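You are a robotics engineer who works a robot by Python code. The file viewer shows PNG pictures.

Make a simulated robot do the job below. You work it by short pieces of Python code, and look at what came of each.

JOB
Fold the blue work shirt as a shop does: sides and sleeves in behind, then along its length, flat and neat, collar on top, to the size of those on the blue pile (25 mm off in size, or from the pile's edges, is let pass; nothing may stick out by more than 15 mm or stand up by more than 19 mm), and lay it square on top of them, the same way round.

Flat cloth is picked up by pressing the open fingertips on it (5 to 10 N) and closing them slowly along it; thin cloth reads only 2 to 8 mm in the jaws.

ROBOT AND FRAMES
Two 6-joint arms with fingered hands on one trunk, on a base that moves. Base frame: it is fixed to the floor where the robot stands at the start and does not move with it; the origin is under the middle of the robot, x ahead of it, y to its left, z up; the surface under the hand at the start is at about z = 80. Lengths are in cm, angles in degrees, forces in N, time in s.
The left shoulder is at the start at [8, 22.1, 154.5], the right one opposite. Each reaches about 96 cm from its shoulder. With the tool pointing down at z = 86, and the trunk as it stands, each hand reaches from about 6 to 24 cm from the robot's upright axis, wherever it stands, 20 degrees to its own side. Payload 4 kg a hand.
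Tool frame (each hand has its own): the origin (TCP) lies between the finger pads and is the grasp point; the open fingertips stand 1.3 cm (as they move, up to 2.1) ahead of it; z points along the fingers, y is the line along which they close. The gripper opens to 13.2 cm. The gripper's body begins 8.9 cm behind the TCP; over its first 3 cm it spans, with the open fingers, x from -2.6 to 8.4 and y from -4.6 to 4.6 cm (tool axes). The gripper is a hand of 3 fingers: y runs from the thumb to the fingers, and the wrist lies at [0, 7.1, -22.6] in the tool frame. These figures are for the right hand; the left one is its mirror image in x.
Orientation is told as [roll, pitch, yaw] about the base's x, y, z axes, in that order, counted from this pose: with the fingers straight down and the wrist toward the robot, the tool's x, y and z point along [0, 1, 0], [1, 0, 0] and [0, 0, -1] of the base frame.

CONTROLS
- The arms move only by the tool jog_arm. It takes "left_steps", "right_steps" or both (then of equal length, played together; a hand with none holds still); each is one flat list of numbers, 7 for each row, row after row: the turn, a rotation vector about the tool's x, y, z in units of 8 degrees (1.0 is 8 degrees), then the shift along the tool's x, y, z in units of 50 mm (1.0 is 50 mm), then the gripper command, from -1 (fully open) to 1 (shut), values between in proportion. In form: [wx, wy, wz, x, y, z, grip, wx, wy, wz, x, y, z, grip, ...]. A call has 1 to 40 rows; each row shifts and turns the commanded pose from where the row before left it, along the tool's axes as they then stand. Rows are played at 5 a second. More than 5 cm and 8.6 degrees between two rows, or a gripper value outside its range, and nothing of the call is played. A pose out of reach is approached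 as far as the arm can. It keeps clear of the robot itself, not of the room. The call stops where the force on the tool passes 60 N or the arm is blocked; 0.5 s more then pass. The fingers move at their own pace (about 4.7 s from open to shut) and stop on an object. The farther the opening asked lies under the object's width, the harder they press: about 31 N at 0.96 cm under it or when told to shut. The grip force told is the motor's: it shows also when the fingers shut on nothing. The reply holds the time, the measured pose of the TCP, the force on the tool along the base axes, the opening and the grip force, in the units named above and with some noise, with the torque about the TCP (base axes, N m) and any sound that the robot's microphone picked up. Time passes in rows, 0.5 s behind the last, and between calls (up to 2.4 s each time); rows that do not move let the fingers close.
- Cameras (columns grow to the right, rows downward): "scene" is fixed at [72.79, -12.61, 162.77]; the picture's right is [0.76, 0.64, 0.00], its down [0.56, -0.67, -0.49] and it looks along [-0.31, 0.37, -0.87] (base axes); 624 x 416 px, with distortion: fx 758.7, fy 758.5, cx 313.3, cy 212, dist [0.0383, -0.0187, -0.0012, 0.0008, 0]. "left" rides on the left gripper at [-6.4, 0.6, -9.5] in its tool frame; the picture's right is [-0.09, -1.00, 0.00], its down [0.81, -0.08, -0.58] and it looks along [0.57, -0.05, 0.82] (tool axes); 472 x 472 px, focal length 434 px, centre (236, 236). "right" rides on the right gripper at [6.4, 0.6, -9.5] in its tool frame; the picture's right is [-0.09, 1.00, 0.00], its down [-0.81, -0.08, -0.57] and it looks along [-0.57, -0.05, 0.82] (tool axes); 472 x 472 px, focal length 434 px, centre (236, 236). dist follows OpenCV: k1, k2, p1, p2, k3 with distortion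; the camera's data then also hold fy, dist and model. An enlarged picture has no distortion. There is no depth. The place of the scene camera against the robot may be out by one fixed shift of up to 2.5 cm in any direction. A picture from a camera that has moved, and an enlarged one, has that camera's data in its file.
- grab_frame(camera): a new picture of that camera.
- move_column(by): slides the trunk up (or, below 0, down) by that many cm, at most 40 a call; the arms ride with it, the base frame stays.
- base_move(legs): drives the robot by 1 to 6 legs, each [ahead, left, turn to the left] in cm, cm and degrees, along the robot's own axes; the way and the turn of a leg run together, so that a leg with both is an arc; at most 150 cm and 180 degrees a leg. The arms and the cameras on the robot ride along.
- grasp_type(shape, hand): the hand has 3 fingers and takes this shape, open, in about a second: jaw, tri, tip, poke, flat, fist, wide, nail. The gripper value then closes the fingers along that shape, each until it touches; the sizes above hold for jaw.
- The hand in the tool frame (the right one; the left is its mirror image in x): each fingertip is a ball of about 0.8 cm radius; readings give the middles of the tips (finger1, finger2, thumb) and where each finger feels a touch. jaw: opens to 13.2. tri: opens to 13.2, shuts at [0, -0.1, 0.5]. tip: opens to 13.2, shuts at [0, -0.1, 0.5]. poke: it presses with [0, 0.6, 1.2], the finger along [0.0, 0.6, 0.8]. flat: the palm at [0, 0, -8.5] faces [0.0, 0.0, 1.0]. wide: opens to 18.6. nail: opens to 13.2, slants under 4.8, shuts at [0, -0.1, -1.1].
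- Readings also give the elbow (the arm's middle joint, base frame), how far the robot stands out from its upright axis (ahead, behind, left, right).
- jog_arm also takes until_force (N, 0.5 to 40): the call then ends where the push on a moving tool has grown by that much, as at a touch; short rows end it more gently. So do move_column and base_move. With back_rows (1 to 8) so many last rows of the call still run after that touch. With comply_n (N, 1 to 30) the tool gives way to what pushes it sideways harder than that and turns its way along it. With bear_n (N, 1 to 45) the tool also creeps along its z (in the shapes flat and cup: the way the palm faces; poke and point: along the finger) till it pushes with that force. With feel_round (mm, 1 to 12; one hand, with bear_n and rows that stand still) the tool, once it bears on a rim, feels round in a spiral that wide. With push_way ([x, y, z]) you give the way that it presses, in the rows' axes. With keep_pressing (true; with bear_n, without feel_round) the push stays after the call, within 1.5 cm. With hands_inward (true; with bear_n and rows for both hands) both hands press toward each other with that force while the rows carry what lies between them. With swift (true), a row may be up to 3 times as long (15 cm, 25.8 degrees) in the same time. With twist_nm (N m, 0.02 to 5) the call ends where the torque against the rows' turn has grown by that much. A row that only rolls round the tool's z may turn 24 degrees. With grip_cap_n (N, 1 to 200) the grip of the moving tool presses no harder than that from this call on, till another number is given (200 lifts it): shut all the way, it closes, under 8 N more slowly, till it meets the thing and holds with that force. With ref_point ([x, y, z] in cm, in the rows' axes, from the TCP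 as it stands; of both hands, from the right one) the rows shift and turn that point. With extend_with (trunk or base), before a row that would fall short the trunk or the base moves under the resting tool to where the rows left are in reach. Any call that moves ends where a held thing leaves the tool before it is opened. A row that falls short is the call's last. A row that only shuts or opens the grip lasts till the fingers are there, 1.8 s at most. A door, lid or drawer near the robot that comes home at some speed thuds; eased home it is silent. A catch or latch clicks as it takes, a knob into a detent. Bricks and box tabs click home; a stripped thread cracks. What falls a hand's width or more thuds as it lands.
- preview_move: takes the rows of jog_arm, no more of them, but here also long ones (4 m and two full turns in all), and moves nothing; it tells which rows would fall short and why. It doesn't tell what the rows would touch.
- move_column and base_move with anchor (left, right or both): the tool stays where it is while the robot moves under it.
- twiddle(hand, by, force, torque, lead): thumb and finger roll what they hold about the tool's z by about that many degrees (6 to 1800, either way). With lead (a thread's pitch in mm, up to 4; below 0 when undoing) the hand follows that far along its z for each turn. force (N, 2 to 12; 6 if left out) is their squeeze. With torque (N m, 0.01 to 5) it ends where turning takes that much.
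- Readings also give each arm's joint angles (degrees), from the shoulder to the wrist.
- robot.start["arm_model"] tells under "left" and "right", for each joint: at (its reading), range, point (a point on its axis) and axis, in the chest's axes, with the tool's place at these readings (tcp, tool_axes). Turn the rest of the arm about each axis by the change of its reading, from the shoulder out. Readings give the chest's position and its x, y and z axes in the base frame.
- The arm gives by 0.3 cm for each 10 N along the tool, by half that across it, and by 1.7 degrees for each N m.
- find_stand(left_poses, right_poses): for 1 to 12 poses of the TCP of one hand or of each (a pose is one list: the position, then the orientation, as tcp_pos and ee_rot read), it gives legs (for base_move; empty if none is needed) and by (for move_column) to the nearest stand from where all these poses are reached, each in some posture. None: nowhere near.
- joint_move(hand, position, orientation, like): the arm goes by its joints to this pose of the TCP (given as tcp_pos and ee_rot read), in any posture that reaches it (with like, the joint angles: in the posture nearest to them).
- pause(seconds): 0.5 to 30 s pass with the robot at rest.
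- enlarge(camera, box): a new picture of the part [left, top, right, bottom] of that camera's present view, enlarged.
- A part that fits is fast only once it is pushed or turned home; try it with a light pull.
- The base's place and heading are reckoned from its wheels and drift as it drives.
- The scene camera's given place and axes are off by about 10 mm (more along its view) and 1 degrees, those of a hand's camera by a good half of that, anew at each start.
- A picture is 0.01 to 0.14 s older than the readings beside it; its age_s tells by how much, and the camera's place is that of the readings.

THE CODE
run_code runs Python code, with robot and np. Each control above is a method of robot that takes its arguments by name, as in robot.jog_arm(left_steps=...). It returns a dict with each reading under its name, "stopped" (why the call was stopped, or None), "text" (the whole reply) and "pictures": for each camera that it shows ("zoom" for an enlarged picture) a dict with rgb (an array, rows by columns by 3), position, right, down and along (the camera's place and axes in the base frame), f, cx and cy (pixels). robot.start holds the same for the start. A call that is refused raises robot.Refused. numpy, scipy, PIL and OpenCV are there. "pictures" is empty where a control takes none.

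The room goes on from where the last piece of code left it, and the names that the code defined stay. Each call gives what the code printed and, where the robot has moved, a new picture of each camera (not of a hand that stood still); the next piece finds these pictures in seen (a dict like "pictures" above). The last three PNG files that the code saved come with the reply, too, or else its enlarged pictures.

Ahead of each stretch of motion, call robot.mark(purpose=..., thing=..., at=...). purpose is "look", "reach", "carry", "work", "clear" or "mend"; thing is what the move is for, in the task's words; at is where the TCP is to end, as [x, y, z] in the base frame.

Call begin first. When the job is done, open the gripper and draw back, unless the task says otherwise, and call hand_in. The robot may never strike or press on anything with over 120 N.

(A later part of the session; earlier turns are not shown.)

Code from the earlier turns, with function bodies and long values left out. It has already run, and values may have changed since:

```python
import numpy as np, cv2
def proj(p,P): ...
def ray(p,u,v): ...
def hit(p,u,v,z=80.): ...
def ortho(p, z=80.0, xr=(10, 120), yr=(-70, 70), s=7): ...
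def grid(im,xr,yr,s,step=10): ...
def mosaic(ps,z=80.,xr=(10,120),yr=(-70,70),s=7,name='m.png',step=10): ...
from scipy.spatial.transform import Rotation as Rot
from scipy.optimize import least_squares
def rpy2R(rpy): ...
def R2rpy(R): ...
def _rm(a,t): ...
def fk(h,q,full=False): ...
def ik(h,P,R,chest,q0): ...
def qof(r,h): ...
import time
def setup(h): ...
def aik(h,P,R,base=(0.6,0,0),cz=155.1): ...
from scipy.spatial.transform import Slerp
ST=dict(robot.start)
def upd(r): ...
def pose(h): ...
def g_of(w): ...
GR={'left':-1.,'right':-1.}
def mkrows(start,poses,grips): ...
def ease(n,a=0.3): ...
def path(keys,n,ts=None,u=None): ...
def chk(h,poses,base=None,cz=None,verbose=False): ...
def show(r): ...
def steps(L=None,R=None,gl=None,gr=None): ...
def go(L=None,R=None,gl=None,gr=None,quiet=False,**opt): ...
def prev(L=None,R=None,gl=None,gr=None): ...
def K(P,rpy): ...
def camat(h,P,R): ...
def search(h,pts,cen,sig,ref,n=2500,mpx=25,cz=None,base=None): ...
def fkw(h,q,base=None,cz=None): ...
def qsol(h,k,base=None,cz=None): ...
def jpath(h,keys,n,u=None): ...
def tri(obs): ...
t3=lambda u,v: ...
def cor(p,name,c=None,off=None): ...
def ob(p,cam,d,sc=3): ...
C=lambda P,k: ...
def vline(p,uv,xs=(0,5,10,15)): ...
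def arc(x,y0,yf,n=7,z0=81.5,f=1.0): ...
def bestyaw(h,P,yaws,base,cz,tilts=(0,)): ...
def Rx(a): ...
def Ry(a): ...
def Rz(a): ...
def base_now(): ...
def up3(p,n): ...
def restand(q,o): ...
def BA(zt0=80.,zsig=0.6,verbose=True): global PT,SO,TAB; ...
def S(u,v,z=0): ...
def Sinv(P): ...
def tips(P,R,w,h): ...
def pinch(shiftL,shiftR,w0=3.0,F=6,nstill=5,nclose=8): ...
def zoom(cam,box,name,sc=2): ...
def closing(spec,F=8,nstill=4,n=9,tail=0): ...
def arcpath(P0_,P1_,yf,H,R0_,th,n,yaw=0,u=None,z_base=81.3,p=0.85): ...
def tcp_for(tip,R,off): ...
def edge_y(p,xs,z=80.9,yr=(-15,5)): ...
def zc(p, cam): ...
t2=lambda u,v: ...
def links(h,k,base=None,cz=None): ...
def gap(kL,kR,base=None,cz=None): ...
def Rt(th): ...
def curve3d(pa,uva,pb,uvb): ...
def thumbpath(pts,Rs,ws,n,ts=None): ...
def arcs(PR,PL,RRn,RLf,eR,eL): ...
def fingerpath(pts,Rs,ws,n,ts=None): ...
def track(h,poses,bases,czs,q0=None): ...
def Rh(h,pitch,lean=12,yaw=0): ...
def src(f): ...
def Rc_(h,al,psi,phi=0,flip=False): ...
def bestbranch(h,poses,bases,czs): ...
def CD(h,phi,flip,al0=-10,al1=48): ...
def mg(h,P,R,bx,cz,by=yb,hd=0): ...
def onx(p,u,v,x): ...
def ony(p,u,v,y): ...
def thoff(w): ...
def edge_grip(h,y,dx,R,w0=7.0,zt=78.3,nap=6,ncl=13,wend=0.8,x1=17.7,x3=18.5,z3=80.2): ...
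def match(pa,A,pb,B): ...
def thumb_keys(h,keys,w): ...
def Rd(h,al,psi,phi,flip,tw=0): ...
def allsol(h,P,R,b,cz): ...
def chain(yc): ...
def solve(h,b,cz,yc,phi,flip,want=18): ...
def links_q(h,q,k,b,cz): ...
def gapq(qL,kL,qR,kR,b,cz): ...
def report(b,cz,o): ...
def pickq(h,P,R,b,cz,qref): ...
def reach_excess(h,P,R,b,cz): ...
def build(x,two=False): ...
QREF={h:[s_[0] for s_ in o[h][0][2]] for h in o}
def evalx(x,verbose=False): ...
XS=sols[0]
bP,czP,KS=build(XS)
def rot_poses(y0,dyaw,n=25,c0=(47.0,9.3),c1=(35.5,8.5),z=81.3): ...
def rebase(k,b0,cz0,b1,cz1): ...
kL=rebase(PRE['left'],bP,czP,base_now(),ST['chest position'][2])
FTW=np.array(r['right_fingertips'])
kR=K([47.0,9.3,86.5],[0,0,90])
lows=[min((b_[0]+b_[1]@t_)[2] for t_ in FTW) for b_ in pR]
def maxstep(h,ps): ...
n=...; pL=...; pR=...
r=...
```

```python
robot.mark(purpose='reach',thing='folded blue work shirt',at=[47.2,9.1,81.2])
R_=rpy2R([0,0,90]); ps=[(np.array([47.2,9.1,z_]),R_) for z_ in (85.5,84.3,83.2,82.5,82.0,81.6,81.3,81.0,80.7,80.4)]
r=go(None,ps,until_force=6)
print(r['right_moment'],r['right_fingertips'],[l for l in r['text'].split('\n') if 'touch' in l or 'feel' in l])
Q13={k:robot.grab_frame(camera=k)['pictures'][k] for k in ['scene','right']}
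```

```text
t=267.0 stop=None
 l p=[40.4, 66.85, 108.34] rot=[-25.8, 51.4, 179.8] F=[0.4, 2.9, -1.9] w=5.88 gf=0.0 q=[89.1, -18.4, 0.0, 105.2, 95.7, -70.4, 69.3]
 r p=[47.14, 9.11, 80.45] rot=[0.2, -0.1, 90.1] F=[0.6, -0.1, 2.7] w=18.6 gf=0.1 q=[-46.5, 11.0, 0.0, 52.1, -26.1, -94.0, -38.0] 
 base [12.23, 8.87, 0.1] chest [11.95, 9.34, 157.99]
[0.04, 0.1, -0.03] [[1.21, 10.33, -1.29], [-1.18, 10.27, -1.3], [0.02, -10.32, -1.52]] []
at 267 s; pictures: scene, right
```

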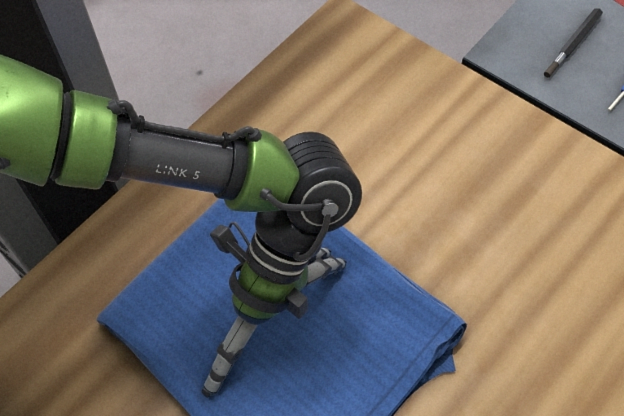

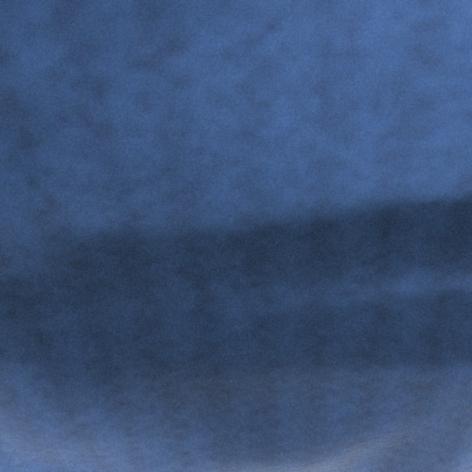

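```python
robot.mark(purpose='work',thing='folded blue work shirt',at=[46.5,9.1,80.3])
P0_,R0_=pose('right'); z0=P0_[2]
ps=[(P0_.copy(),R0_)]*3
u=np.cumsum(np.r_[0.3,0.6,np.ones(11),0.7,0.4]); u/=u[-1]
for a in u: ps.append((np.array([47.15-0.65*a,9.1,z0]),rpy2R([0,0,90-60*a])))
r=go(None,ps,bear_n=6); print(r['right_moment'],r['right_fingertips'])
Q14={k:robot.grab_frame(camera=k)['pictures'][k] for k in ['scene','right']}
mosaic([C(Q14,'scene')],82.5,(20,72),(-16,34),14,'m.png',5)
```

```text
t=271.6 stop=None
 l p=[40.38, 66.84, 108.36] rot=[-25.8, 51.5, 179.8] F=[0.6, 2.8, -2.0] w=5.88 gf=0.2 q=[89.1, -18.4, 0.0, 105.2, 95.7, -70.4, 69.3]
 r p=[46.53, 9.11, 80.32] rot=[-0.1, -0.1, 30.4] F=[-0.9, -0.7, 7.0] w=18.32 gf=0.0 q=[-37.7, 14.8, 0.0, 46.5, 4.9, -100.8, 6.8] 
 base [12.23, 8.87, 0.1] chest [11.91, 9.32, 157.99]
[0.0, 0.11, 0.22] [[1.23, 10.16, -1.3], [-1.22, 10.21, -1.19], [-0.03, -10.1, -1.36]]
at 272 s; pictures: scene, right, m.png
```

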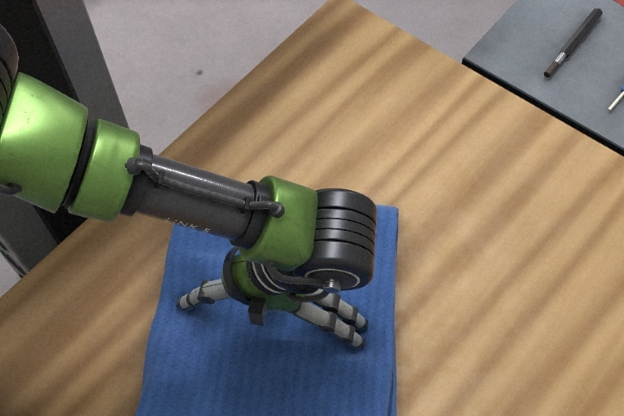

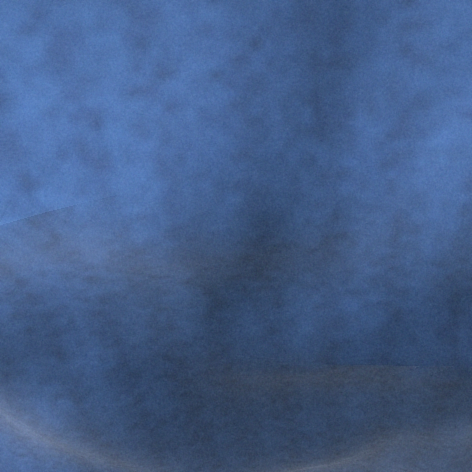

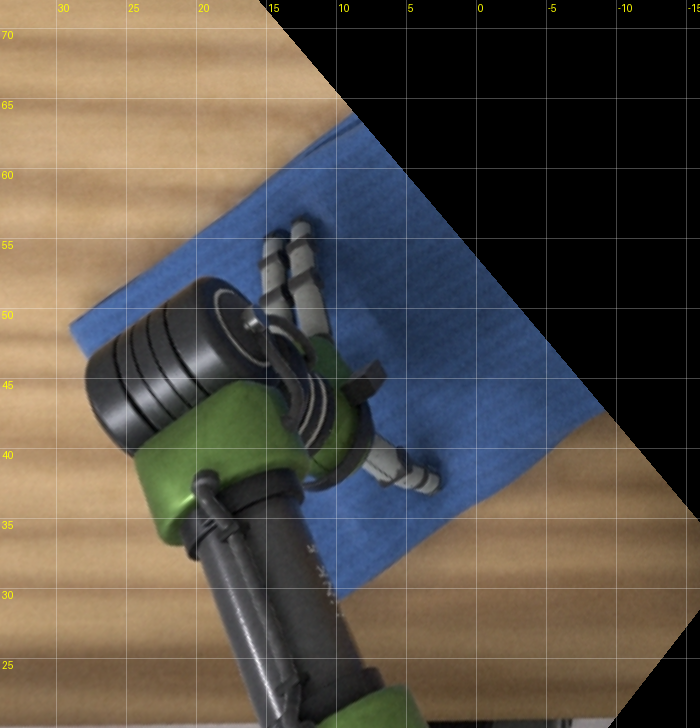

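```python
robot.mark(purpose='work',thing='folded blue work shirt',at=[40.5,8.8,80.3])
P0_,R0_=pose('right'); z0=P0_[2]; ps=[]
u=np.cumsum(np.r_[0.3,0.6,np.ones(21),0.7,0.4]); u/=u[-1]
for a in u:
    s_=np.clip((a-0.3)/0.7,0,1); s_=s_*s_*(3-2*s_)
    ps.append((np.array([P0_[0]-6*s_,9.1-0.3*s_,z0]),rpy2R([0,0,30.4-120*a])))
r=prev(None,ps)
if 'fall short' not in r['text']:
    r=go(None,ps,bear_n=6); print(r['right_moment'],r['right_fingertips'])
    Q15={k:robot.grab_frame(camera=k)['pictures'][k] for k in ['scene','right']}
    mosaic([C(Q15,'scene')],82.5,(14,66),(-16,34),14,'m.png',5)
```

```text
every row is in reach
right fingertips at the last pose, as now bent (base frame): [[41.7, -1.4, 81.3], [39.3, -1.4, 81.2], [40.5, 18.9, 81.4]]
t=277.3 stop=None
 l p=[40.35, 66.8, 108.39] rot=[-25.9, 51.5, 179.7] F=[0.5, 2.8, -1.9] w=5.88 gf=0.0 q=[89.1, -18.4, 0.0, 105.2, 95.6, -70.4, 69.3]
 r p=[40.57, 8.82, 80.22] rot=[0.2, -0.2, -89.5] F=[1.2, -0.2, 6.3] w=18.56 gf=0.0 q=[-35.1, -12.2, 0.0, 77.5, 44.0, -49.1, 99.9] 
 base [12.23, 8.87, 0.1] chest [11.87, 9.27, 157.99]
[-0.16, 0.08, 0.31] [[1.23, 10.16, -1.3], [-1.19, 10.11, -1.21], [0.08, -10.35, -1.57]]
at 277 s; pictures: scene, right, m.png
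```

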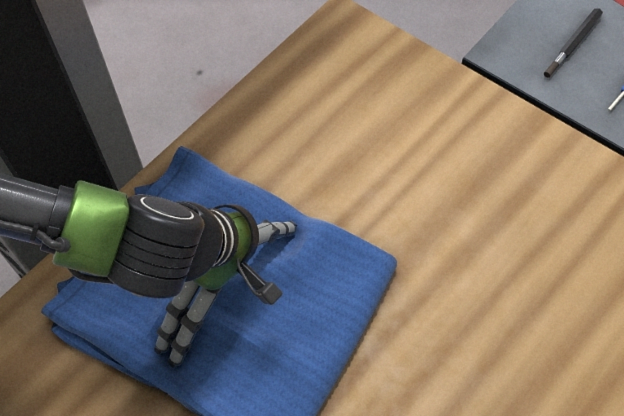

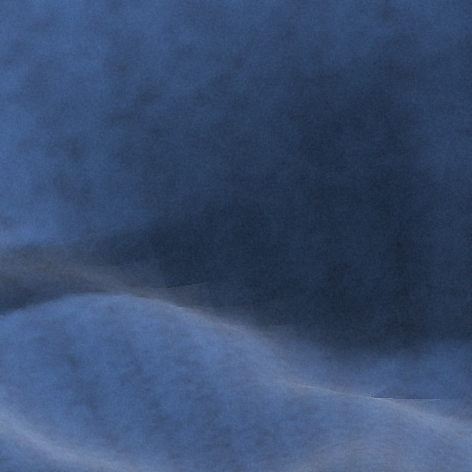

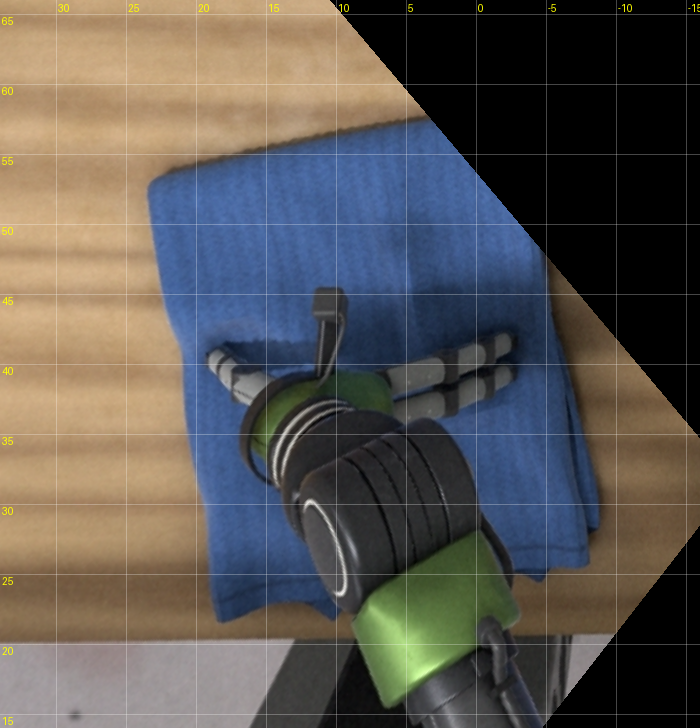

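```python
robot.mark(purpose='work',thing='folded blue work shirt',at=[32.6,8.8,80.2])
P0_,R0_=pose('right'); z0=P0_[2]; ps=[]
for a in ease(12):
    ps.append((np.array([P0_[0]-8.0*a,8.82,z0]),rpy2R([0,0,-89.5-9.5*min(1,a*1.6)])))
r=prev(None,ps)
if 'fall short' not in r['text']:
    r=go(None,ps,bear_n=6); print(r['right_moment'])
    Q16={k:robot.grab_frame(camera=k)['pictures'][k] for k in ['scene','right']}
    mosaic([C(Q16,'scene')],82.5,(8,58),(-16,34),14,'m.png',5)
    Z16=cor(zoom('scene',[0,80,240,340],'a.png',2),'scene')
```

```text
every row is in reach
right fingertips at the last pose, as now bent (base frame): [[32.0, -1.4, 81.3], [29.6, -0.9, 81.2], [34.2, 19.0, 81.6]]
t=280.3 stop=None
 l p=[40.35, 66.79, 108.39] rot=[-25.9, 51.5, 179.7] F=[0.3, 2.8, -2.0] w=5.88 gf=0.0 q=[89.1, -18.4, 0.0, 105.3, 95.6, -70.4, 69.3]
 r p=[32.61, 8.9, 80.25] rot=[-0.2, -0.1, -99.7] F=[1.7, -0.4, 4.7] w=18.54 gf=0.1 q=[-51.7, -21.3, 0.0, 84.4, 35.4, -31.8, 126.5] 
 base [12.23, 8.87, 0.1] chest [11.88, 9.25, 157.99]
[-0.28, 0.05, 0.13]
at 281 s; pictures: scene, right, m.png, a.png
```

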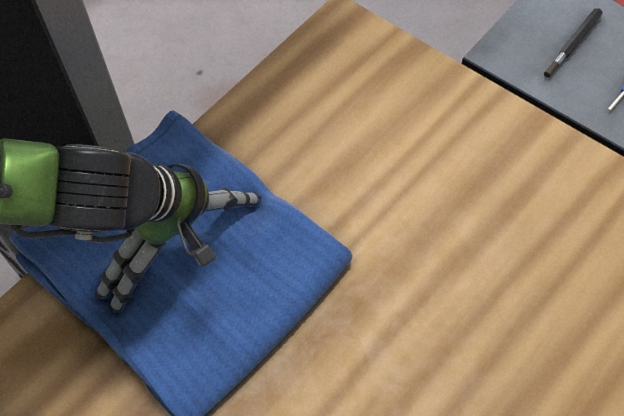

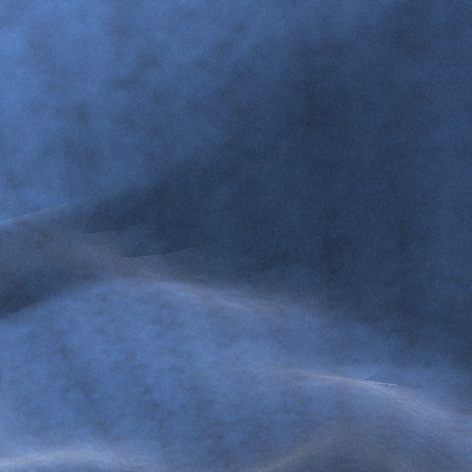

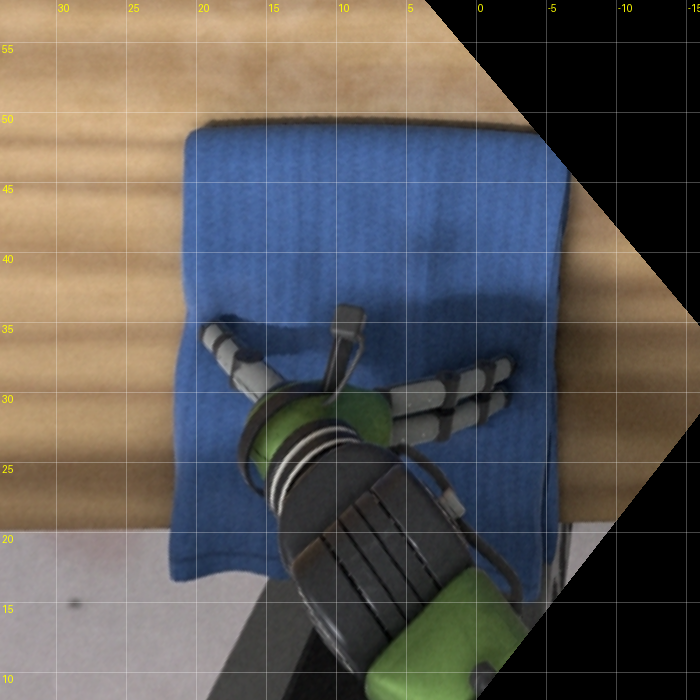

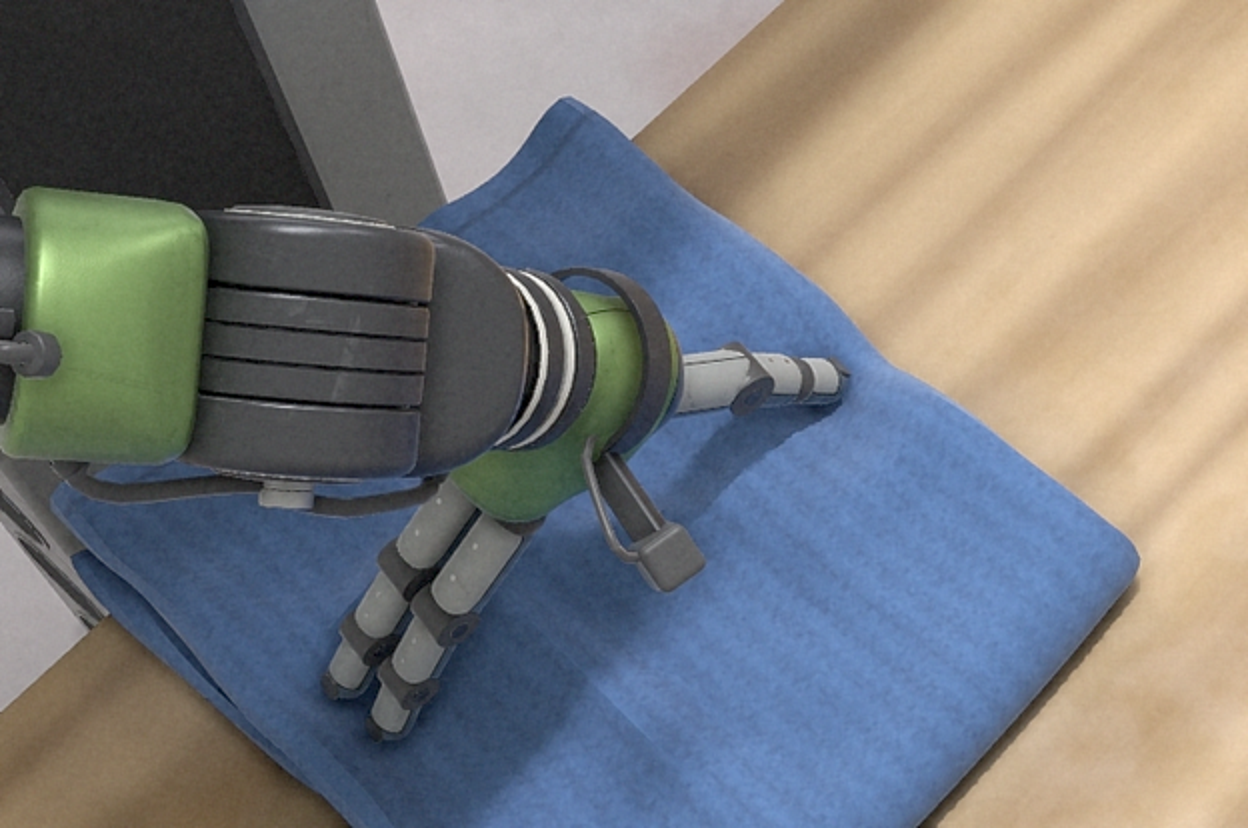

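```python
robot.mark(purpose='work',thing='folded blue work shirt',at=[30.5,8.9,80.2])
P0_,R0_=pose('right'); z0=P0_[2]; ps=[]
for a in ease(5): ps.append((np.array([P0_[0]-2.1*a,8.9,z0]),rpy2R([0,0,-99.7+3.7*a])))
r=prev(None,ps)
if 'fall short' not in r['text']:
    r=go(None,ps,bear_n=6); print(r['right_moment'])
    Q17={k:robot.grab_frame(camera=k)['pictures'][k] for k in ['scene','right']}
    mosaic([C(Q17,'scene')],82.5,(8,58),(-16,34),14,'m.png',5)
```

```text
every row is in reach
right fingertips at the last pose, as now bent (base frame): [[30.5, -1.5, 81.2], [28.1, -1.6, 81.5], [31.4, 19.2, 81.7]]
t=282.5 stop=None
 l p=[40.37, 66.79, 108.39] rot=[-25.9, 51.5, 179.7] F=[0.4, 2.6, -1.9] w=5.88 gf=0.0 q=[89.1, -18.4, 0.0, 105.2, 95.6, -70.4, 69.3]
 r p=[30.52, 8.87, 80.19] rot=[0.0, 0.0, -96.1] F=[2.8, 0.1, 6.2] w=18.58 gf=0.1 q=[-56.0, -22.7, 0.0, 85.2, 35.6, -30.8, 126.4] 
 base [12.23, 8.87, 0.1] chest [11.89, 9.25, 157.99]
[-0.35, 0.08, 0.13]
at 283 s; pictures: scene, right, m.png
```

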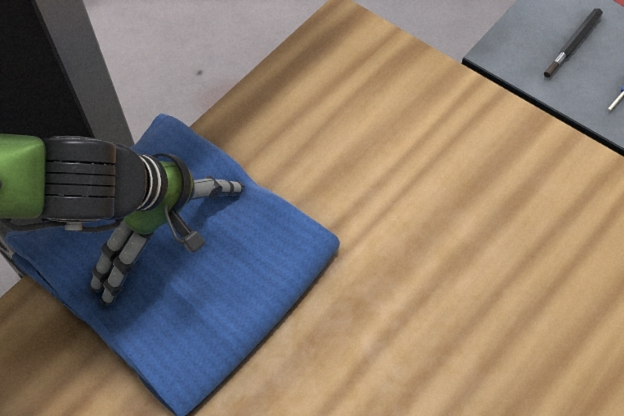

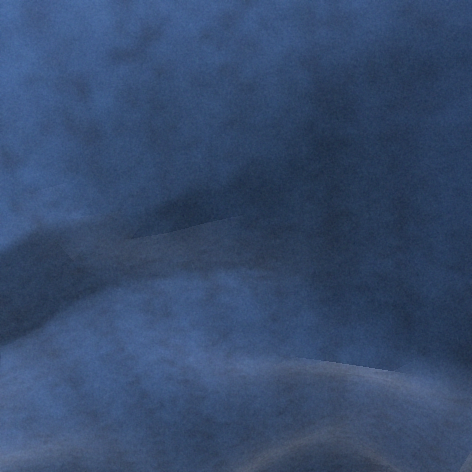

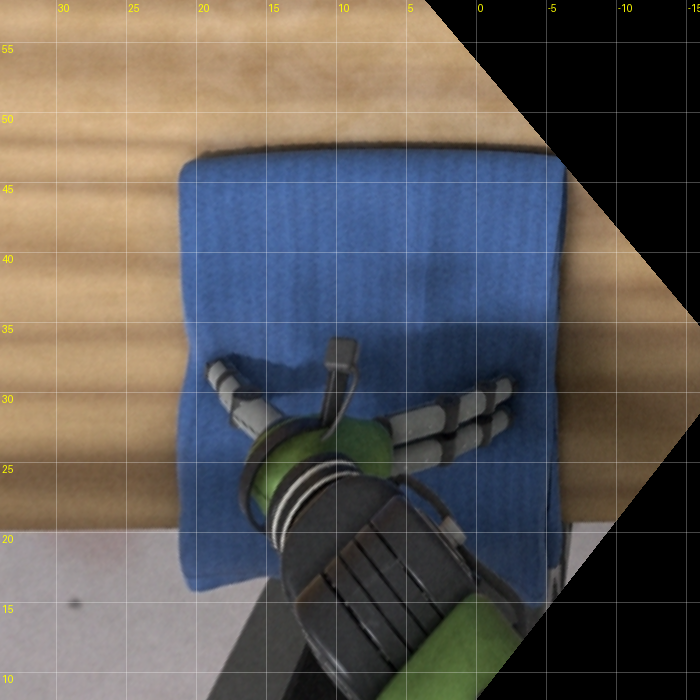

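```python
Z17=cor(zoom('scene',[110,90,230,170],'a.png',1),'scene'); Z17b=cor(zoom('scene',[0,210,120,320],'b.png',1),'scene')
cs=C(Q17,'scene')
for nm,uv in (('L corner',(161,114)),('R hem',(7,236))):
    print(nm,[np.round(hit(cs,*uv,z_),1).tolist() for z_ in (78,79,80,81,82,83)])
```

```text
L corner [[12.9, 22.2, 78.0], [13.6, 21.8, 79.0], [14.3, 21.4, 80.0], [15.0, 21.0, 81.0], [15.7, 20.6, 82.0], [16.3, 20.2, 83.0]]
R hem [[11.8, -3.9, 78.0], [12.5, -4.0, 79.0], [13.2, -4.1, 80.0], [13.9, -4.2, 81.0], [14.6, -4.3, 82.0], [15.3, -4.4, 83.0]]
at 283 s; pictures: a.png, b.png
```

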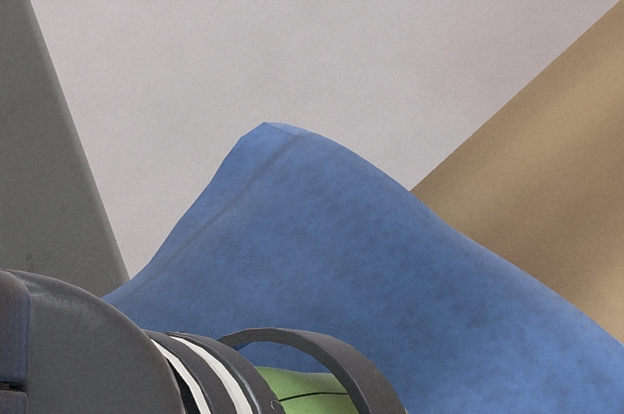

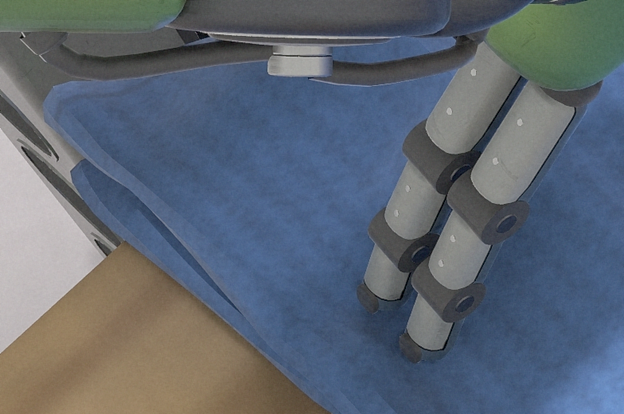

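```python
def chain(yc):
    yc=7.4
    return [((18.4,yc,81.3),0,-88,None,None,None),
            ((23,yc,92),-3,-68,None,None,None),
            ((32,yc-1,104),-18,-48,None,None,None),
            ((38,yc-4,112.5),-50,-28,None,None,None),
            ((39.1,-12,113.0),-90,-10,None,None,None),
            ((39.1,-23,112),-90,0,None,None,None),
            ((39.1,-37,100.5),-90,22,None,None,None),
            ((39.1,-48.5,88),-90,50,None,None,None)]
SIG=np.array([[4,.3,1],[18,10,8],[22,15,12],[28,20,15],[28,20,15],[25,20,15],[16,14,10],[7,8,4]],float)
_,_,KS0=bP,czP,KS
QREF={h:[pickq(h,*k[h],bP,czP,QREF[h][i])[0] for i,k in enumerate(KS)] for h in('left','right')}
def evalx(x,verbose=False):
    b,cz,ks=build(x); r=[]; qs=[]
    for i,k in enumerate(ks):
        q={};m={}
        for h in k:
            D=reach_excess(h,*k[h],b,cz); q[h],m[h]=pickq(h,*k[h],b,cz,QREF[h][i])
            r.append(max(0,D-69.5)*2); r.append(max(0,15-m[h])/3)
            if q[h] is None: q[h]=QREF[h][i]
        g=gapq(q['left'],k['left'],q['right'],k['right'],b,cz); r.append(max(0,3.2-g)*1.2); qs.append(np.r_[q['left'],q['right']])
        if verbose: print(i,np.round(k['left'][0]),np.round(q['left']).astype(int),round(m['left']),np.round(k['right'][0]),np.round(q['right']).astype(int),round(m['right']),'gap',round(g,1))
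    dv=x[7:55].reshape(8,2,3); r+=list((dv/SIG[:,None,:]).ravel()*0.8)
    r+=list((x[55:].reshape(3,4)/np.array([5,6,2,12])).ravel()*0.6)
    r+=[x[5]/12,(x[6]-15)/20,x[2]/25,(x[4]-7.4),max(0,x[0]+8)/1.5,max(0,x[3]-157)]
    r+=list((np.diff(np.array(qs),axis=0)/90).ravel())
    return np.array(r)
x0=XS.copy(); x0[3]=130; x0[4]=7.4; x0[5]=-15
dv=x0[7:55].reshape(8,2,3); dv[3:7,0,1]-=10
t0=time.time(); s=least_squares(evalx,x0,x_scale=np.r_[np.ones(7)*3,np.ones(60)*8],max_nfev=40)
print(round(time.time()-t0),round(s.cost,2),np.round(s.x[:7],1)); evalx(s.x,True); print(np.round(s.x[7:55].reshape(8,6)).astype(int)); print(np.round(s.x[55:].reshape(3,4))); XS2=s.x
```

```text
12 6.31 [-24.5 -38.2  -3.6 123.    7.4 -18.2  38.5]
0 [18. 18. 81.] [ 69 -10  89 140 -66  53] 24 [18. -4. 81.] [-69  14  85 -22 -57  33] 38 gap 3.1
1 [25. 20. 92.] [ 66  -1 110 102 -53  92] 37 [22. -2. 92.] [-66  29  91  -8 -85  36] 30 gap 5.4
2 [ 37.  19. 104.] [ 55  28 104  73 -68 124] 43 [ 28.  -1. 104.] [ -60   49   81    2 -100   52] 15 gap 8.6
3 [ 46.  11. 112.] [ 42  52  86  69 -90 123] 25 [ 29.  -3. 112.] [ -58   60   78   10 -100   88] 15 gap 5.5
4 [ 50. -12. 113.] [ 26  52  82  86 -94 113] 21 [ 28. -12. 113.] [-55  54  96   5 -99 126] 16 gap 3.1
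5 [ 50. -23. 112.] [  12   54   87   68 -100  117] 15 [ 28. -23. 112.] [ -44   41  119   16 -100  128] 15 gap 3.1
6 [ 50. -37. 100.] [ -10   50   82   34 -100  111] 15 [ 28. -37. 100.] [-17  14 132  49 -82 121] 15 gap 3.1
7 [ 50. -48.  88.] [-33  57  43 -12 -82 105] 30 [ 28. -48.  88.] [  7  -6 118  88 -71  88] 29 gap 4.1
[[  0   0   0   1   0   0]
 [ -2   1  -1  -1   0   0]
 [ -4   1  -2  -3   2  -1]
 [ -6  -2   0   2   5  -1]
 [-30 -10   1   8  -1   4]
 [-24  -7  -1   9   1   2]
 [-21  -3   0   5  -2   3]
 [ -6 -10  -2  -1  -1   0]]
[[ 0.  2. -0. -4.]
 [ 1.  2. -0. -5.]
 [-0.  0. -0. -1.]]
at 283 s; pictures: none, as the robot has not moved
```

```python
bP,czP,KS=build(XS2)
PRE={h:(KS[0][h][0]+np.array([-11,0,-1.0])+np.array([0,-3.0 if h=='right' else -1.0,0]),KS[0][h][1]) for h in('left','right')}
kk={h:rebase(PRE[h],bP,czP,base_now(),ST['chest position'][2]) for h in PRE}
for h in kk: print(h,np.round(kk[h][0],1),np.round(R2rpy(kk[h][1])),np.round(qsol(h,kk[h])),chk(h,[kk[h]]))
print('gap',gap(kk['left'],kk['right']))
P0_,R0_=pose('right'); up_=(P0_+np.array([0.5,0,8.]),R0_)
for n in range(14,41):
    pR=jpath('right',[up_,kk['right']],n,u=ease(n,0.25)); pL=jpath('left',[kk['left']],n,u=ease(n,0.25))
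    a,b_=maxstep('left',pL),maxstep('right',pR)
    if max(a[1],b_[1])<8.2 and max(a[0],b_[0])<4.5: break
print(n,a,b_)
for a,b_ in zip(pL,pR): print(np.round(a[0]),np.round(b_[0],1),np.round(R2rpy(b_[1])),'low',round(min((b_[0]+b_[1]@t_)[2] for t_ in FTW),1),round(gap(a,b_),1))
r=prev(pL,pR)
```

```text
left [ 40.   66.7 115.3] [ -18.   88. -176.] [ 90. -15.  92. 132. -82.  66.] [16.54011274]
right [ 41.6  43.  115.3] [ 39. -87.   4.] [-81.   4.  97. -30. -63.  45.] [25.57734001]
gap -7.030259259473083
38 (np.float64(0.25502507387064577), np.float64(1.0988955335663204)) (np.float64(3.799571286407525), np.float64(8.047657099646683))
[ 40.  67. 108.] [30.5  8.9 80.7] [ -0.   0. -96.] low 81.8 15.6
[ 40.  67. 109.] [30.5  9.  81.5] [ -1.   0. -97.] low 82.5 15.2
[ 41.  67. 109.] [30.5  9.2 82.6] [ -1.   1. -97.] low 83.5 14.7
[ 41.  67. 109.] [30.6  9.4 83.9] [ -1.   1. -97.] low 84.8 14.0
[ 41.  67. 109.] [30.7  9.5 85.4] [ -1.   1. -97.] low 86.3 13.4
[ 41.  67. 109.] [30.8  9.5 86.9] [ -1.   2. -97.] low 87.7 12.8
[ 41.  67. 109.] [30.9  9.3 87.9] [ -1.   1. -97.] low 88.8 12.4
[ 41.  67. 109.] [31.   8.9 88.2] [ -0.   0. -96.] low 89.3 12.3
[ 41.  66. 110.] [31.1  8.3 88. ] [  1.  -2. -95.] low 89.0 12.4
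[ 41.  66. 110.] [31.3  7.7 87.9] [  2.  -3. -94.] low 88.6 12.4
[ 41.  66. 110.] [31.5  7.2 87.8] [  2.  -5. -93.] low 88.2 12.3
[ 41.  66. 110.] [31.9  6.7 87.7] [  4.  -6. -91.] low 87.9 12.2
[ 41.  66. 110.] [32.3  6.3 87.7] [  5.  -8. -90.] low 87.6 12.1
[ 41.  66. 111.] [32.8  6.  87.7] [  6. -10. -88.] low 87.3 12.0
[ 41.  66. 111.] [33.4  5.8 87.8] [  8. -11. -86.] low 87.1 11.7
[ 41.  66. 111.] [34.1  5.7 88. ] [ 10. -13. -84.] low 87.0 11.5
[ 41.  66. 111.] [34.9  5.7 88.2] [ 11. -15. -81.] low 86.9 11.1
[ 41.  66. 111.] [35.7  5.8 88.5] [ 13. -16. -79.] low 86.8 10.8
[ 41.  66. 112.] [36.7  6.1 88.9] [ 15. -18. -76.] low 86.9 10.3
[ 41.  66. 112.] [37.7  6.6 89.3] [ 18. -21. -74.] low 86.9 9.8
[ 41.  66. 112.] [38.8  7.2 89.9] [ 20. -23. -71.] low 87.1 9.2
[ 41.  66. 112.] [39.9  8.1 90.6] [ 22. -25. -68.] low 87.4 8.6
[ 41.  66. 112.] [41.   9.2 91.4] [ 25. -28. -64.] low 87.7 7.8
[ 41.  66. 113.] [42.1 10.4 92.3] [ 27. -31. -61.] low 88.2 7.0
[ 41.  66. 113.] [43.2 12.  93.3] [ 30. -34. -58.] low 88.7 6.1
[ 41.  66. 113.] [44.2 13.8 94.6] [ 33. -37. -54.] low 89.4 5.1
[ 41.  66. 113.] [45.1 15.8 95.9] [ 35. -41. -50.] low 90.2 4.0
[ 41.  66. 114.] [45.9 18.1 97.5] [ 38. -44. -47.] low 91.1 2.8
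[ 41.  66. 114.] [46.4 20.7 99.2] [ 41. -49. -43.] low 92.3 1.5
[ 41.  66. 114.] [ 46.8  23.5 101. ] [ 43. -53. -39.] low 93.5 0.1
[ 41.  67. 114.] [ 46.8  26.5 103.1] [ 46. -58. -35.] low 95.0 -1.3
[ 41.  67. 114.] [ 46.5  29.6 105.3] [ 48. -63. -31.] low 96.6 -2.8
[ 40.  67. 115.] [ 45.9  32.7 107.4] [ 50. -68. -27.] low 98.4 -4.2
[ 40.  67. 115.] [ 45.1  35.5 109.5] [ 52. -73. -23.] low 100.1 -5.4
[ 40.  67. 115.] [ 44.1  38.1 111.5] [ 52. -78. -19.] low 101.7 -6.2
[ 40.  67. 115.] [ 43.1  40.2 113.1] [ 52. -82. -14.] low 103.2 -6.8
[ 40.  67. 115.] [ 42.2  41.9 114.4] [ 48. -85.  -7.] low 104.4 -7.0
[ 40.  67. 115.] [ 41.6  43.  115.3] [ 39. -87.   4.] low 105.3 -7.0
right hand would fall short: row 32, 33, 34, 35, 36, 37, 38 (row 32: the arm would meet the other arm; short by 0.4 cm and 1.0 degrees; no clear posture reaches the last pose from here; it does with the base -7.1 cm ahead and 7.1 to the left; it does with the tool turned by [-13.0, 16.0, 22.0] degrees about the base axes; with extend_with the robot looks for a place from which the rows are in reach)
left fingertips at the last pose, as now bent (base frame): [[40.0, 68.1, 111.5], [40.9, 65.9, 111.4], [40.6, 66.9, 119.1]]
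right fingertips at the last pose, as now bent (base frame): [[40.0, 42.7, 125.6], [41.7, 40.9, 125.5], [39.7, 41.7, 105.1]]
at 283 s; pictures: scene
```

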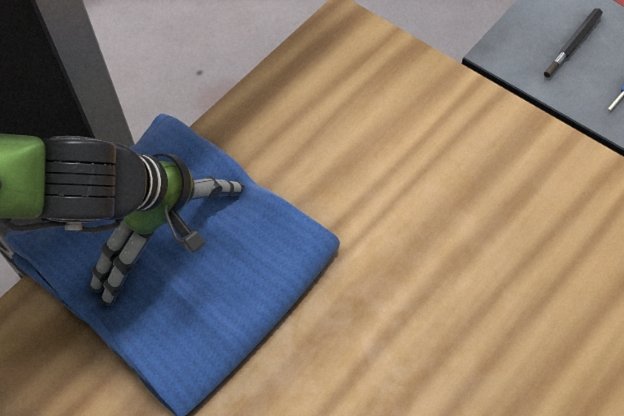

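```python
def pairinfo(kL,kR,b,cz):
    qL,mL=pickq('left',*kL,b,cz,np.array([60,-10,90,130,-60,50])); qR,mR=pickq('right',*kR,b,cz,np.array([-60,10,85,-20,-50,30]))
    if qL is None or qR is None: return (-99,-99,-99,None,None)
    return round(mL),round(mR),round(float(gapq(qL,kL,qR,kR,b,cz)),1),np.round(qL).astype(int).tolist(),np.round(qR).astype(int).tolist()
for phR in (20,38):
 for cz in (123,133):
  for b in [(-24.5,-38,-3.6),(-24.5,-30,0),(-24.5,-22,0),(-30,-30,0),(-30,-38,0),(-18,-22,0)]:
    RL_=Rd('left',-88,0,-15,True); RR_=Rd('right',-88,0,phR,False)
    gL=np.array([18.4,18.3,81.3]); gR=np.array([18.4,-3.5,81.3])
    a=pairinfo((gL,RL_),(gR,RR_),b,cz); c=pairinfo((gL+[-8,1,-1],RL_),(gR+[-7,-9,0],RR_),b,cz)
    print(phR,cz,b,'grip',a,'pre',c[:3])
```

```text
20 123 (-24.5, -38, -3.6) grip (26, 31, -1.8, [71, -8, 88, 138, -69, 56], [-76, 21, 75, -39, -67, 58]) pre (21, 26, -6.8)
20 123 (-24.5, -30, 0) grip (20, 37, 2.1, [57, -19, 97, 144, -64, 46], [-70, 8, 93, -37, -70, 54]) pre (29, 30, -3.3)
20 123 (-24.5, -22, 0) grip (10, 41, 6.3, [43, -27, 102, 154, -59, 31], [-66, -3, 106, -34, -69, 49]) pre (25, 25, 0.7)
20 123 (-30, -30, 0) grip (14, 43, 5.5, [47, -14, 93, 150, -58, 38], [-64, 11, 89, -34, -66, 49]) pre (23, 38, 3.8)
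20 123 (-30, -38, 0) grip (20, 39, 2.5, [56, -4, 84, 144, -62, 47], [-68, 23, 72, -37, -64, 55]) pre (27, 35, 0.2)
20 123 (-18, -22, 0) grip (21, 31, -0.2, [61, -33, 105, 143, -71, 46], [-76, -6, 110, -39, -75, 57]) pre (13, 20, -11.1)
20 133 (-24.5, -38, -3.6) grip (23, 31, -3.1, [71, -1, 62, 141, -83, 44], [-76, 25, 53, -46, -53, 73]) pre (21, 26, -3.4)
20 133 (-24.5, -30, 0) grip (17, 37, 0.4, [57, -11, 72, 147, -78, 36], [-70, 9, 76, -42, -57, 66]) pre (25, 30, -0.9)
20 133 (-24.5, -22, 0) grip (7, 41, 4.8, [43, -20, 79, 157, -74, 24], [-66, -3, 89, -40, -56, 60]) pre (23, 35, 3.2)
20 133 (-30, -30, 0) grip (10, 40, 3.5, [47, -6, 67, 154, -73, 29], [-64, 13, 71, -40, -52, 61]) pre (20, 39, 4.3)
20 133 (-30, -38, 0) grip (16, 37, 0.5, [56, 4, 56, 148, -78, 35], [-68, 27, 49, -46, -49, 70]) pre (24, 35, 1.5)
20 133 (-18, -22, 0) grip (19, 31, -0.8, [61, -25, 82, 145, -83, 37], [-76, -6, 93, -44, -63, 69]) pre (11, 20, -2.7)
38 123 (-24.5, -38, -3.6) grip (26, 38, 2.8, [71, -8, 88, 138, -69, 56], [-69, 14, 85, -24, -57, 34]) pre (21, 33, -1.0)
38 123 (-24.5, -30, 0) grip (20, 44, 7.5, [57, -19, 97, 144, -64, 46], [-63, 1, 101, -20, -58, 29]) pre (29, 29, 2.2)
38 123 (-24.5, -22, 0) grip (10, 35, 10.9, [43, -27, 102, 154, -59, 31], [-56, -9, 112, -15, -57, 22]) pre (25, 21, 6.5)
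38 123 (-30, -30, 0) grip (14, 44, 10.9, [47, -14, 93, 150, -58, 38], [-56, 6, 96, -15, -56, 22]) pre (23, 33, 9.3)
38 123 (-30, -38, 0) grip (20, 42, 7.9, [56, -4, 84, 144, -62, 47], [-61, 16, 82, -20, -54, 29]) pre (27, 43, 5.6)
38 123 (-18, -22, 0) grip (21, 31, 5.0, [61, -33, 105, 143, -71, 46], [-67, -14, 116, -23, -60, 33]) pre (13, 19, -4.5)
38 133 (-24.5, -38, -3.6) grip (23, 29, 2.3, [71, -1, 62, 141, -83, 44], [-69, 16, 66, -31, -41, 44]) pre (21, 33, 2.9)
38 133 (-24.5, -30, 0) grip (17, 31, 6.6, [57, -11, 72, 147, -78, 36], [-63, 2, 84, -26, -43, 37]) pre (25, 33, 5.3)
38 133 (-24.5, -22, 0) grip (7, 29, 10.9, [43, -20, 79, 157, -74, 24], [-56, -9, 95, -19, -41, 28]) pre (23, 26, 9.4)
38 133 (-30, -30, 0) grip (10, 28, 10.0, [47, -6, 67, 154, -73, 29], [-56, 6, 78, -20, -40, 29]) pre (20, 29, 10.5)
38 133 (-30, -38, 0) grip (16, 26, 6.8, [56, 4, 56, 148, -78, 35], [-61, 18, 62, -27, -38, 39]) pre (24, 32, 7.7)
38 133 (-18, -22, 0) grip (19, 33, 5.4, [61, -25, 82, 145, -83, 37], [-67, -13, 99, -29, -45, 43]) pre (11, 31, 2.7)
at 283 s; pictures: none, as the robot has not moved
```

```python
DB=np.array([9.,-4.,0])
def chain(yc):
    yc=7.4; d=DB
    return [(np.array((18.4,yc,81.3))+d,0,-88,None,None,None),
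            (np.array((22,yc,92))+d,-3,-68,None,None,None),
            (np.array((28,yc,104))+d,-15,-48,None,None,None),
            (np.array((32,yc-2,113.0))+d,-45,-30,None,None,None),
            ((39.1,-12,113.0),-90,-10,None,None,None),
            ((39.1,-23,112),-90,0,None,None,None),
            ((39.1,-37,100.5),-90,22,None,None,None),
            ((39.1,-48.5,88),-90,50,None,None,None)]
def evalx2(x,verbose=False):
    r=list(evalx(x,verbose)); b,cz,ks=build(x)
    a=pairinfo((ks[0]['left'][0]+[-9,1,-2],ks[0]['left'][1]),(ks[0]['right'][0]+[-7,-8,-1],ks[0]['right'][1]),b,cz) if verbose else None
    if verbose: print('pre',a)
    qL,mL=pickq('left',*ks[0]['left'],b,cz,QREF['left'][0]); qR,mR=pickq('right',*ks[0]['right'],b,cz,QREF['right'][0])
    g=gapq(qL,ks[0]['left'],qR,ks[0]['right'],b,cz) if qL is not None and qR is not None else -5
    return np.array(r+[max(0,6.5-g),x[2]/2])
x0=XS2.copy(); x0[:4]=[-21,-41,0,126]; x0[55:]=0
t0=time.time(); s=least_squares(evalx2,x0,x_scale=np.r_[np.ones(7)*3,np.ones(60)*8],max_nfev=40)
print(round(time.time()-t0),round(s.cost,2),np.round(s.x[:7],1)); evalx2(s.x,True); print(np.round(s.x[7:55].reshape(8,6)).astype(int)); print(np.round(s.x[55:].reshape(3,4))); XS3=s.x
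```

```text
29 6.27 [-21.6 -40.5  -0.4 126.7   7.4 -17.2  35.2]
0 [27. 14. 81.] [ 53  -5  78 148 -64  38] 16 [27. -8. 81.] [-61  16  77 -24 -50  35] 38 gap 6.8
1 [32. 16. 92.] [ 53   0 102 106 -45  82] 33 [30. -6. 92.] [-58  28  86  -7 -80  33] 35 gap 10.1
2 [ 41.  16. 104.] [ 48  24 103  71 -61 122] 44 [ 34.  -5. 104.] [ -54   46   81    4 -100   49] 15 gap 11.0
3 [ 49.  10. 113.] [ 39  49  85  67 -85 121] 30 [ 33.  -5. 113.] [ -55   58   77   11 -100   85] 15 gap 6.3
4 [ 50. -12. 113.] [ 26  46  83  91 -93 110] 22 [ 28. -12. 113.] [-55  50  98   5 -98 130] 17 gap 3.0
5 [ 50. -23. 112.] [  12   48   89   72 -100  115] 15 [ 28. -23. 112.] [ -45   37  121   15 -100  132] 15 gap 3.1
6 [ 50. -37. 100.] [ -12   44   86   34 -100  110] 15 [ 28. -37. 100.] [-16   9 132  53 -84 122] 15 gap 3.1
7 [ 50. -48.  88.] [-36  54  43 -12 -82 107] 31 [ 28. -48.  88.] [  8 -12 118  89 -73  84] 29 gap 4.6
pre (24, 41, 4.9, [69, -9, 78, 140, -76, 49], [-64, -1, 96, -26, -53, 37])
[[  0   0   0   0   0   0]
 [ -2   1  -1  -1   0   0]
 [ -5   1  -2  -2   1  -1]
 [ -6  -2   0   3   6  -2]
 [-35 -11   2   9  -2   4]
 [-27  -7  -1   9   0   3]
 [-20  -3   0   6  -6   5]
 [ -5  -8  -1  -1  -1   0]]
[[ 0.  2. -0. -2.]
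 [ 0.  2. -0. -3.]
 [ 0.  1. -0. -2.]]
at 283 s; pictures: none, as the robot has not moved
```

```python
bP,czP,KS=build(XS3); bA=(bP[0]-DB[0],bP[1]-DB[1],0.0)
RA={'left':Rd('left',-88,0,-17,True),'right':Rd('right',-88,0,35,False)}
PRE={'left':(np.array([8.5,20,79.0]),RA['left']),'right':(np.array([9.5,-12.5,80.0]),RA['right'])}
kk={h:rebase(PRE[h],bA,czP,base_now(),ST['chest position'][2]) for h in PRE}
for h in kk: print(h,np.round(kk[h][0],1),np.round(qsol(h,kk[h])),chk(h,[kk[h]]))
print('gap',gap(kk['left'],kk['right']))
def even(h,ps,n,a=0.25):
    """resample a dense pose list evenly in row units"""
    ps=[pose(h)]+list(ps); Ps=np.array([p[0] for p in ps]); Rs=Rot.from_matrix([p[1] for p in ps])
    d=np.maximum(np.linalg.norm(np.diff(Ps,axis=0),axis=1)/3.0,np.degrees((Rs[:-1].inv()*Rs[1:]).magnitude())/7.0)+1e-6
    ts=np.r_[0,np.cumsum(d)]; ts/=ts[-1]; u=np.clip(ease(n,a),0,1)
    return list(zip(np.stack([np.interp(u,ts,Ps[:,i]) for i in range(3)],1),Slerp(ts,Rs)(u).as_matrix()))
P0_,R0_=pose('right'); up_=(P0_+np.array([1.0,0,9.]),R0_)
dR=jpath('right',[up_,kk['right']],200,u=np.linspace(0,1,201)[1:]); dL=jpath('left',[kk['left']],50,u=np.linspace(0,1,51)[1:])
for n in range(14,41):
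    pR=even('right',dR,n); pL=even('left',dL,n); a,b_=maxstep('left',pL),maxstep('right',pR)
    if max(a[1],b_[1])<8.2 and max(a[0],b_[0])<4.5: break
print(n,a,b_)
lows=[min((b_[0]+b_[1]@t_)[2] for t_ in FTW) for b_ in pR]; gp=[gap(a,b_) for a,b_ in zip(pL,pR)]; print(np.round(lows,1),np.round(gp,1))
r=prev(pL,pR)
if 'fall short' not in r['text'] and min(lows[4:])>86:
    robot.mark(purpose='clear',thing='folded blue work shirt',at=np.round(kk['right'][0],1).tolist())
    r=go(pL,pR)
    Q18={k:robot.grab_frame(camera=k)['pictures'][k] for k in ['scene','left','right']}
    mosaic([C(Q18,'scene')],82.5,(8,58),(-16,34),14,'m.png',5)
```

```text
left [ 50.7  65.9 110.3] [ 70.  -8.  76. 139. -78.  50.] [24.74013555]
right [ 51.9  33.4 111.3] [-66.  -3.  98. -28. -54.  40.] [40.61686121]
gap 3.948728828638611
24 (np.float64(0.6320283014510119), np.float64(1.8036820875068171)) (np.float64(3.065941175993132), np.float64(7.895947174338892))
[ 82.4  84.3  86.8  89.9  89.4  88.8  88.5  88.4  88.6  88.8  89.2  89.7
  90.4  91.1  91.9  92.8  93.8  94.9  96.1  97.4  98.6  99.8 100.7 101.2] [15.3 14.5 13.5 12.7 12.8 12.8 12.7 12.5 12.3 12.  11.7 11.3 10.8 10.3
  9.8  9.1  8.5  7.8  7.   6.3  5.5  4.8  4.3  3.9]
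every row is in reach
left fingertips at the last pose, as now bent (base frame): [[50.8, 67.3, 106.4], [51.5, 65.0, 106.3], [51.3, 66.1, 114.0]]
right fingertips at the last pose, as now bent (base frame): [[50.2, 33.4, 121.5], [51.6, 31.4, 121.4], [50.1, 32.4, 100.9]]
t=288.9 stop=None
 l p=[50.72, 66.04, 110.17] rot=[-17.0, 87.7, -179.4] F=[-0.1, 3.2, -1.7] w=5.88 gf=0.0 q=[71.5, -7.4, 0.0, 75.5, 138.9, -78.8, 49.6]
 r p=[51.71, 33.23, 111.21] rot=[44.3, -88.0, -8.9] F=[-0.9, 0.6, -1.7] w=18.32 gf=0.2 q=[-67.3, -4.0, 0.0, 97.9, -28.8, -53.3, 41.7] 
 base [12.23, 8.87, 0.1] chest [11.94, 9.36, 157.99]
at 289 s; pictures: scene, right, left, m.png
```

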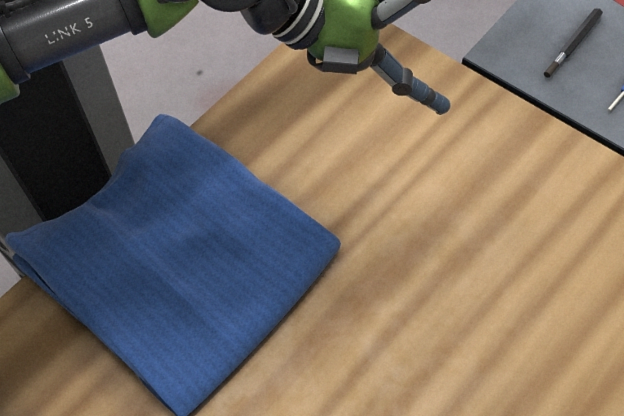

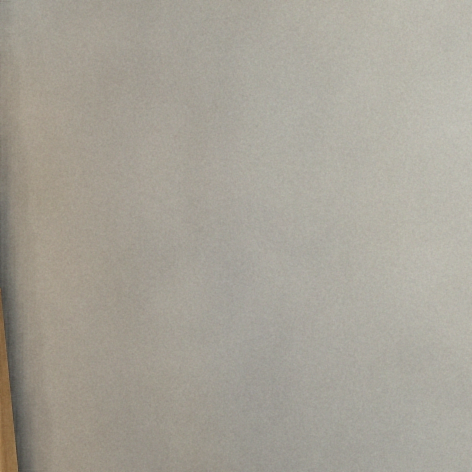

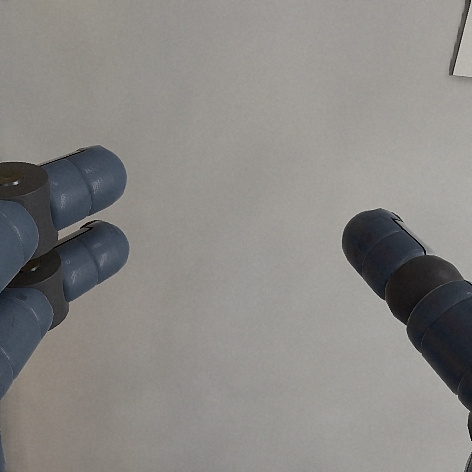

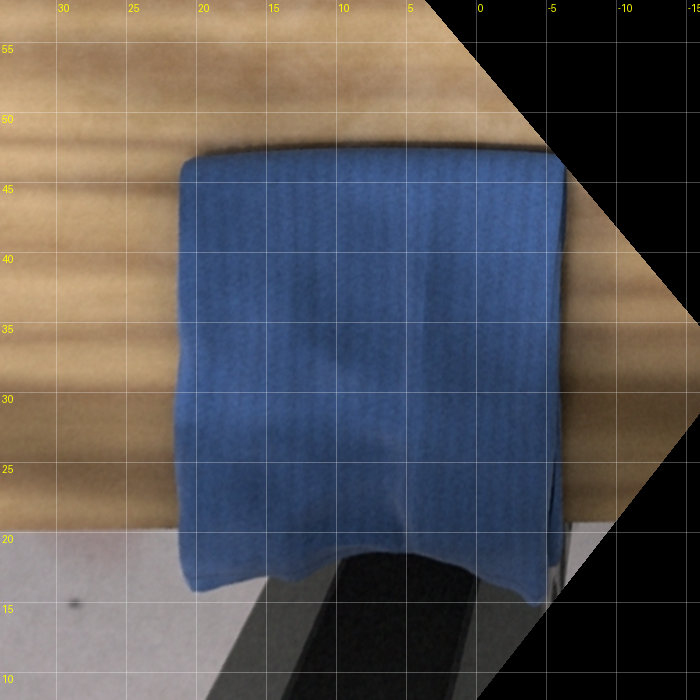

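```python
robot.mark(purpose='reach',thing='shoulder corners of the folded blue work shirt',at=[9,4,79.5])
r=upd(robot.base_move(legs=[[-42.8,-45.3,-0.1]])); show(r)
r=upd(robot.grasp_type(shape='jaw',hand='right')); GR['right']=-1.0
for h in('left','right'): print(h,[np.round(pose(h)[0]+pose(h)[1]@np.array(t_),1) for t_ in ST[h+'_fingertips']])
Q19={k:robot.grab_frame(camera=k)['pictures'][k] for k in ['scene','left','right']}
```

```text
t=292.6 stop=None
 l p=[8.4, 20.48, 110.06] rot=[-15.8, 87.6, -178.3] F=[-0.4, 3.3, -0.9] w=5.88 gf=0.0 q=[71.5, -7.4, 0.0, 75.4, 138.9, -78.8, 49.6]
 r p=[9.41, -12.35, 111.15] rot=[42.6, -88.0, -7.3] F=[-0.8, 0.4, -2.1] w=18.32 gf=0.0 q=[-67.3, -4.0, 0.0, 97.9, -28.8, -53.3, 41.7] 
 base [-30.31, -36.4, 0.3] chest [-30.34, -36.15, 157.99]
left [array([  8.3,  21.7, 106.4]), array([  9. ,  19.5, 106.3]), array([  8.8,  20.5, 114. ])]
right [array([  9.2, -11.3, 118.7]), array([ 10.7, -13.1, 118.7]), array([  9.2, -12.3, 103.6])]
at 294 s; pictures: scene, right, left
```

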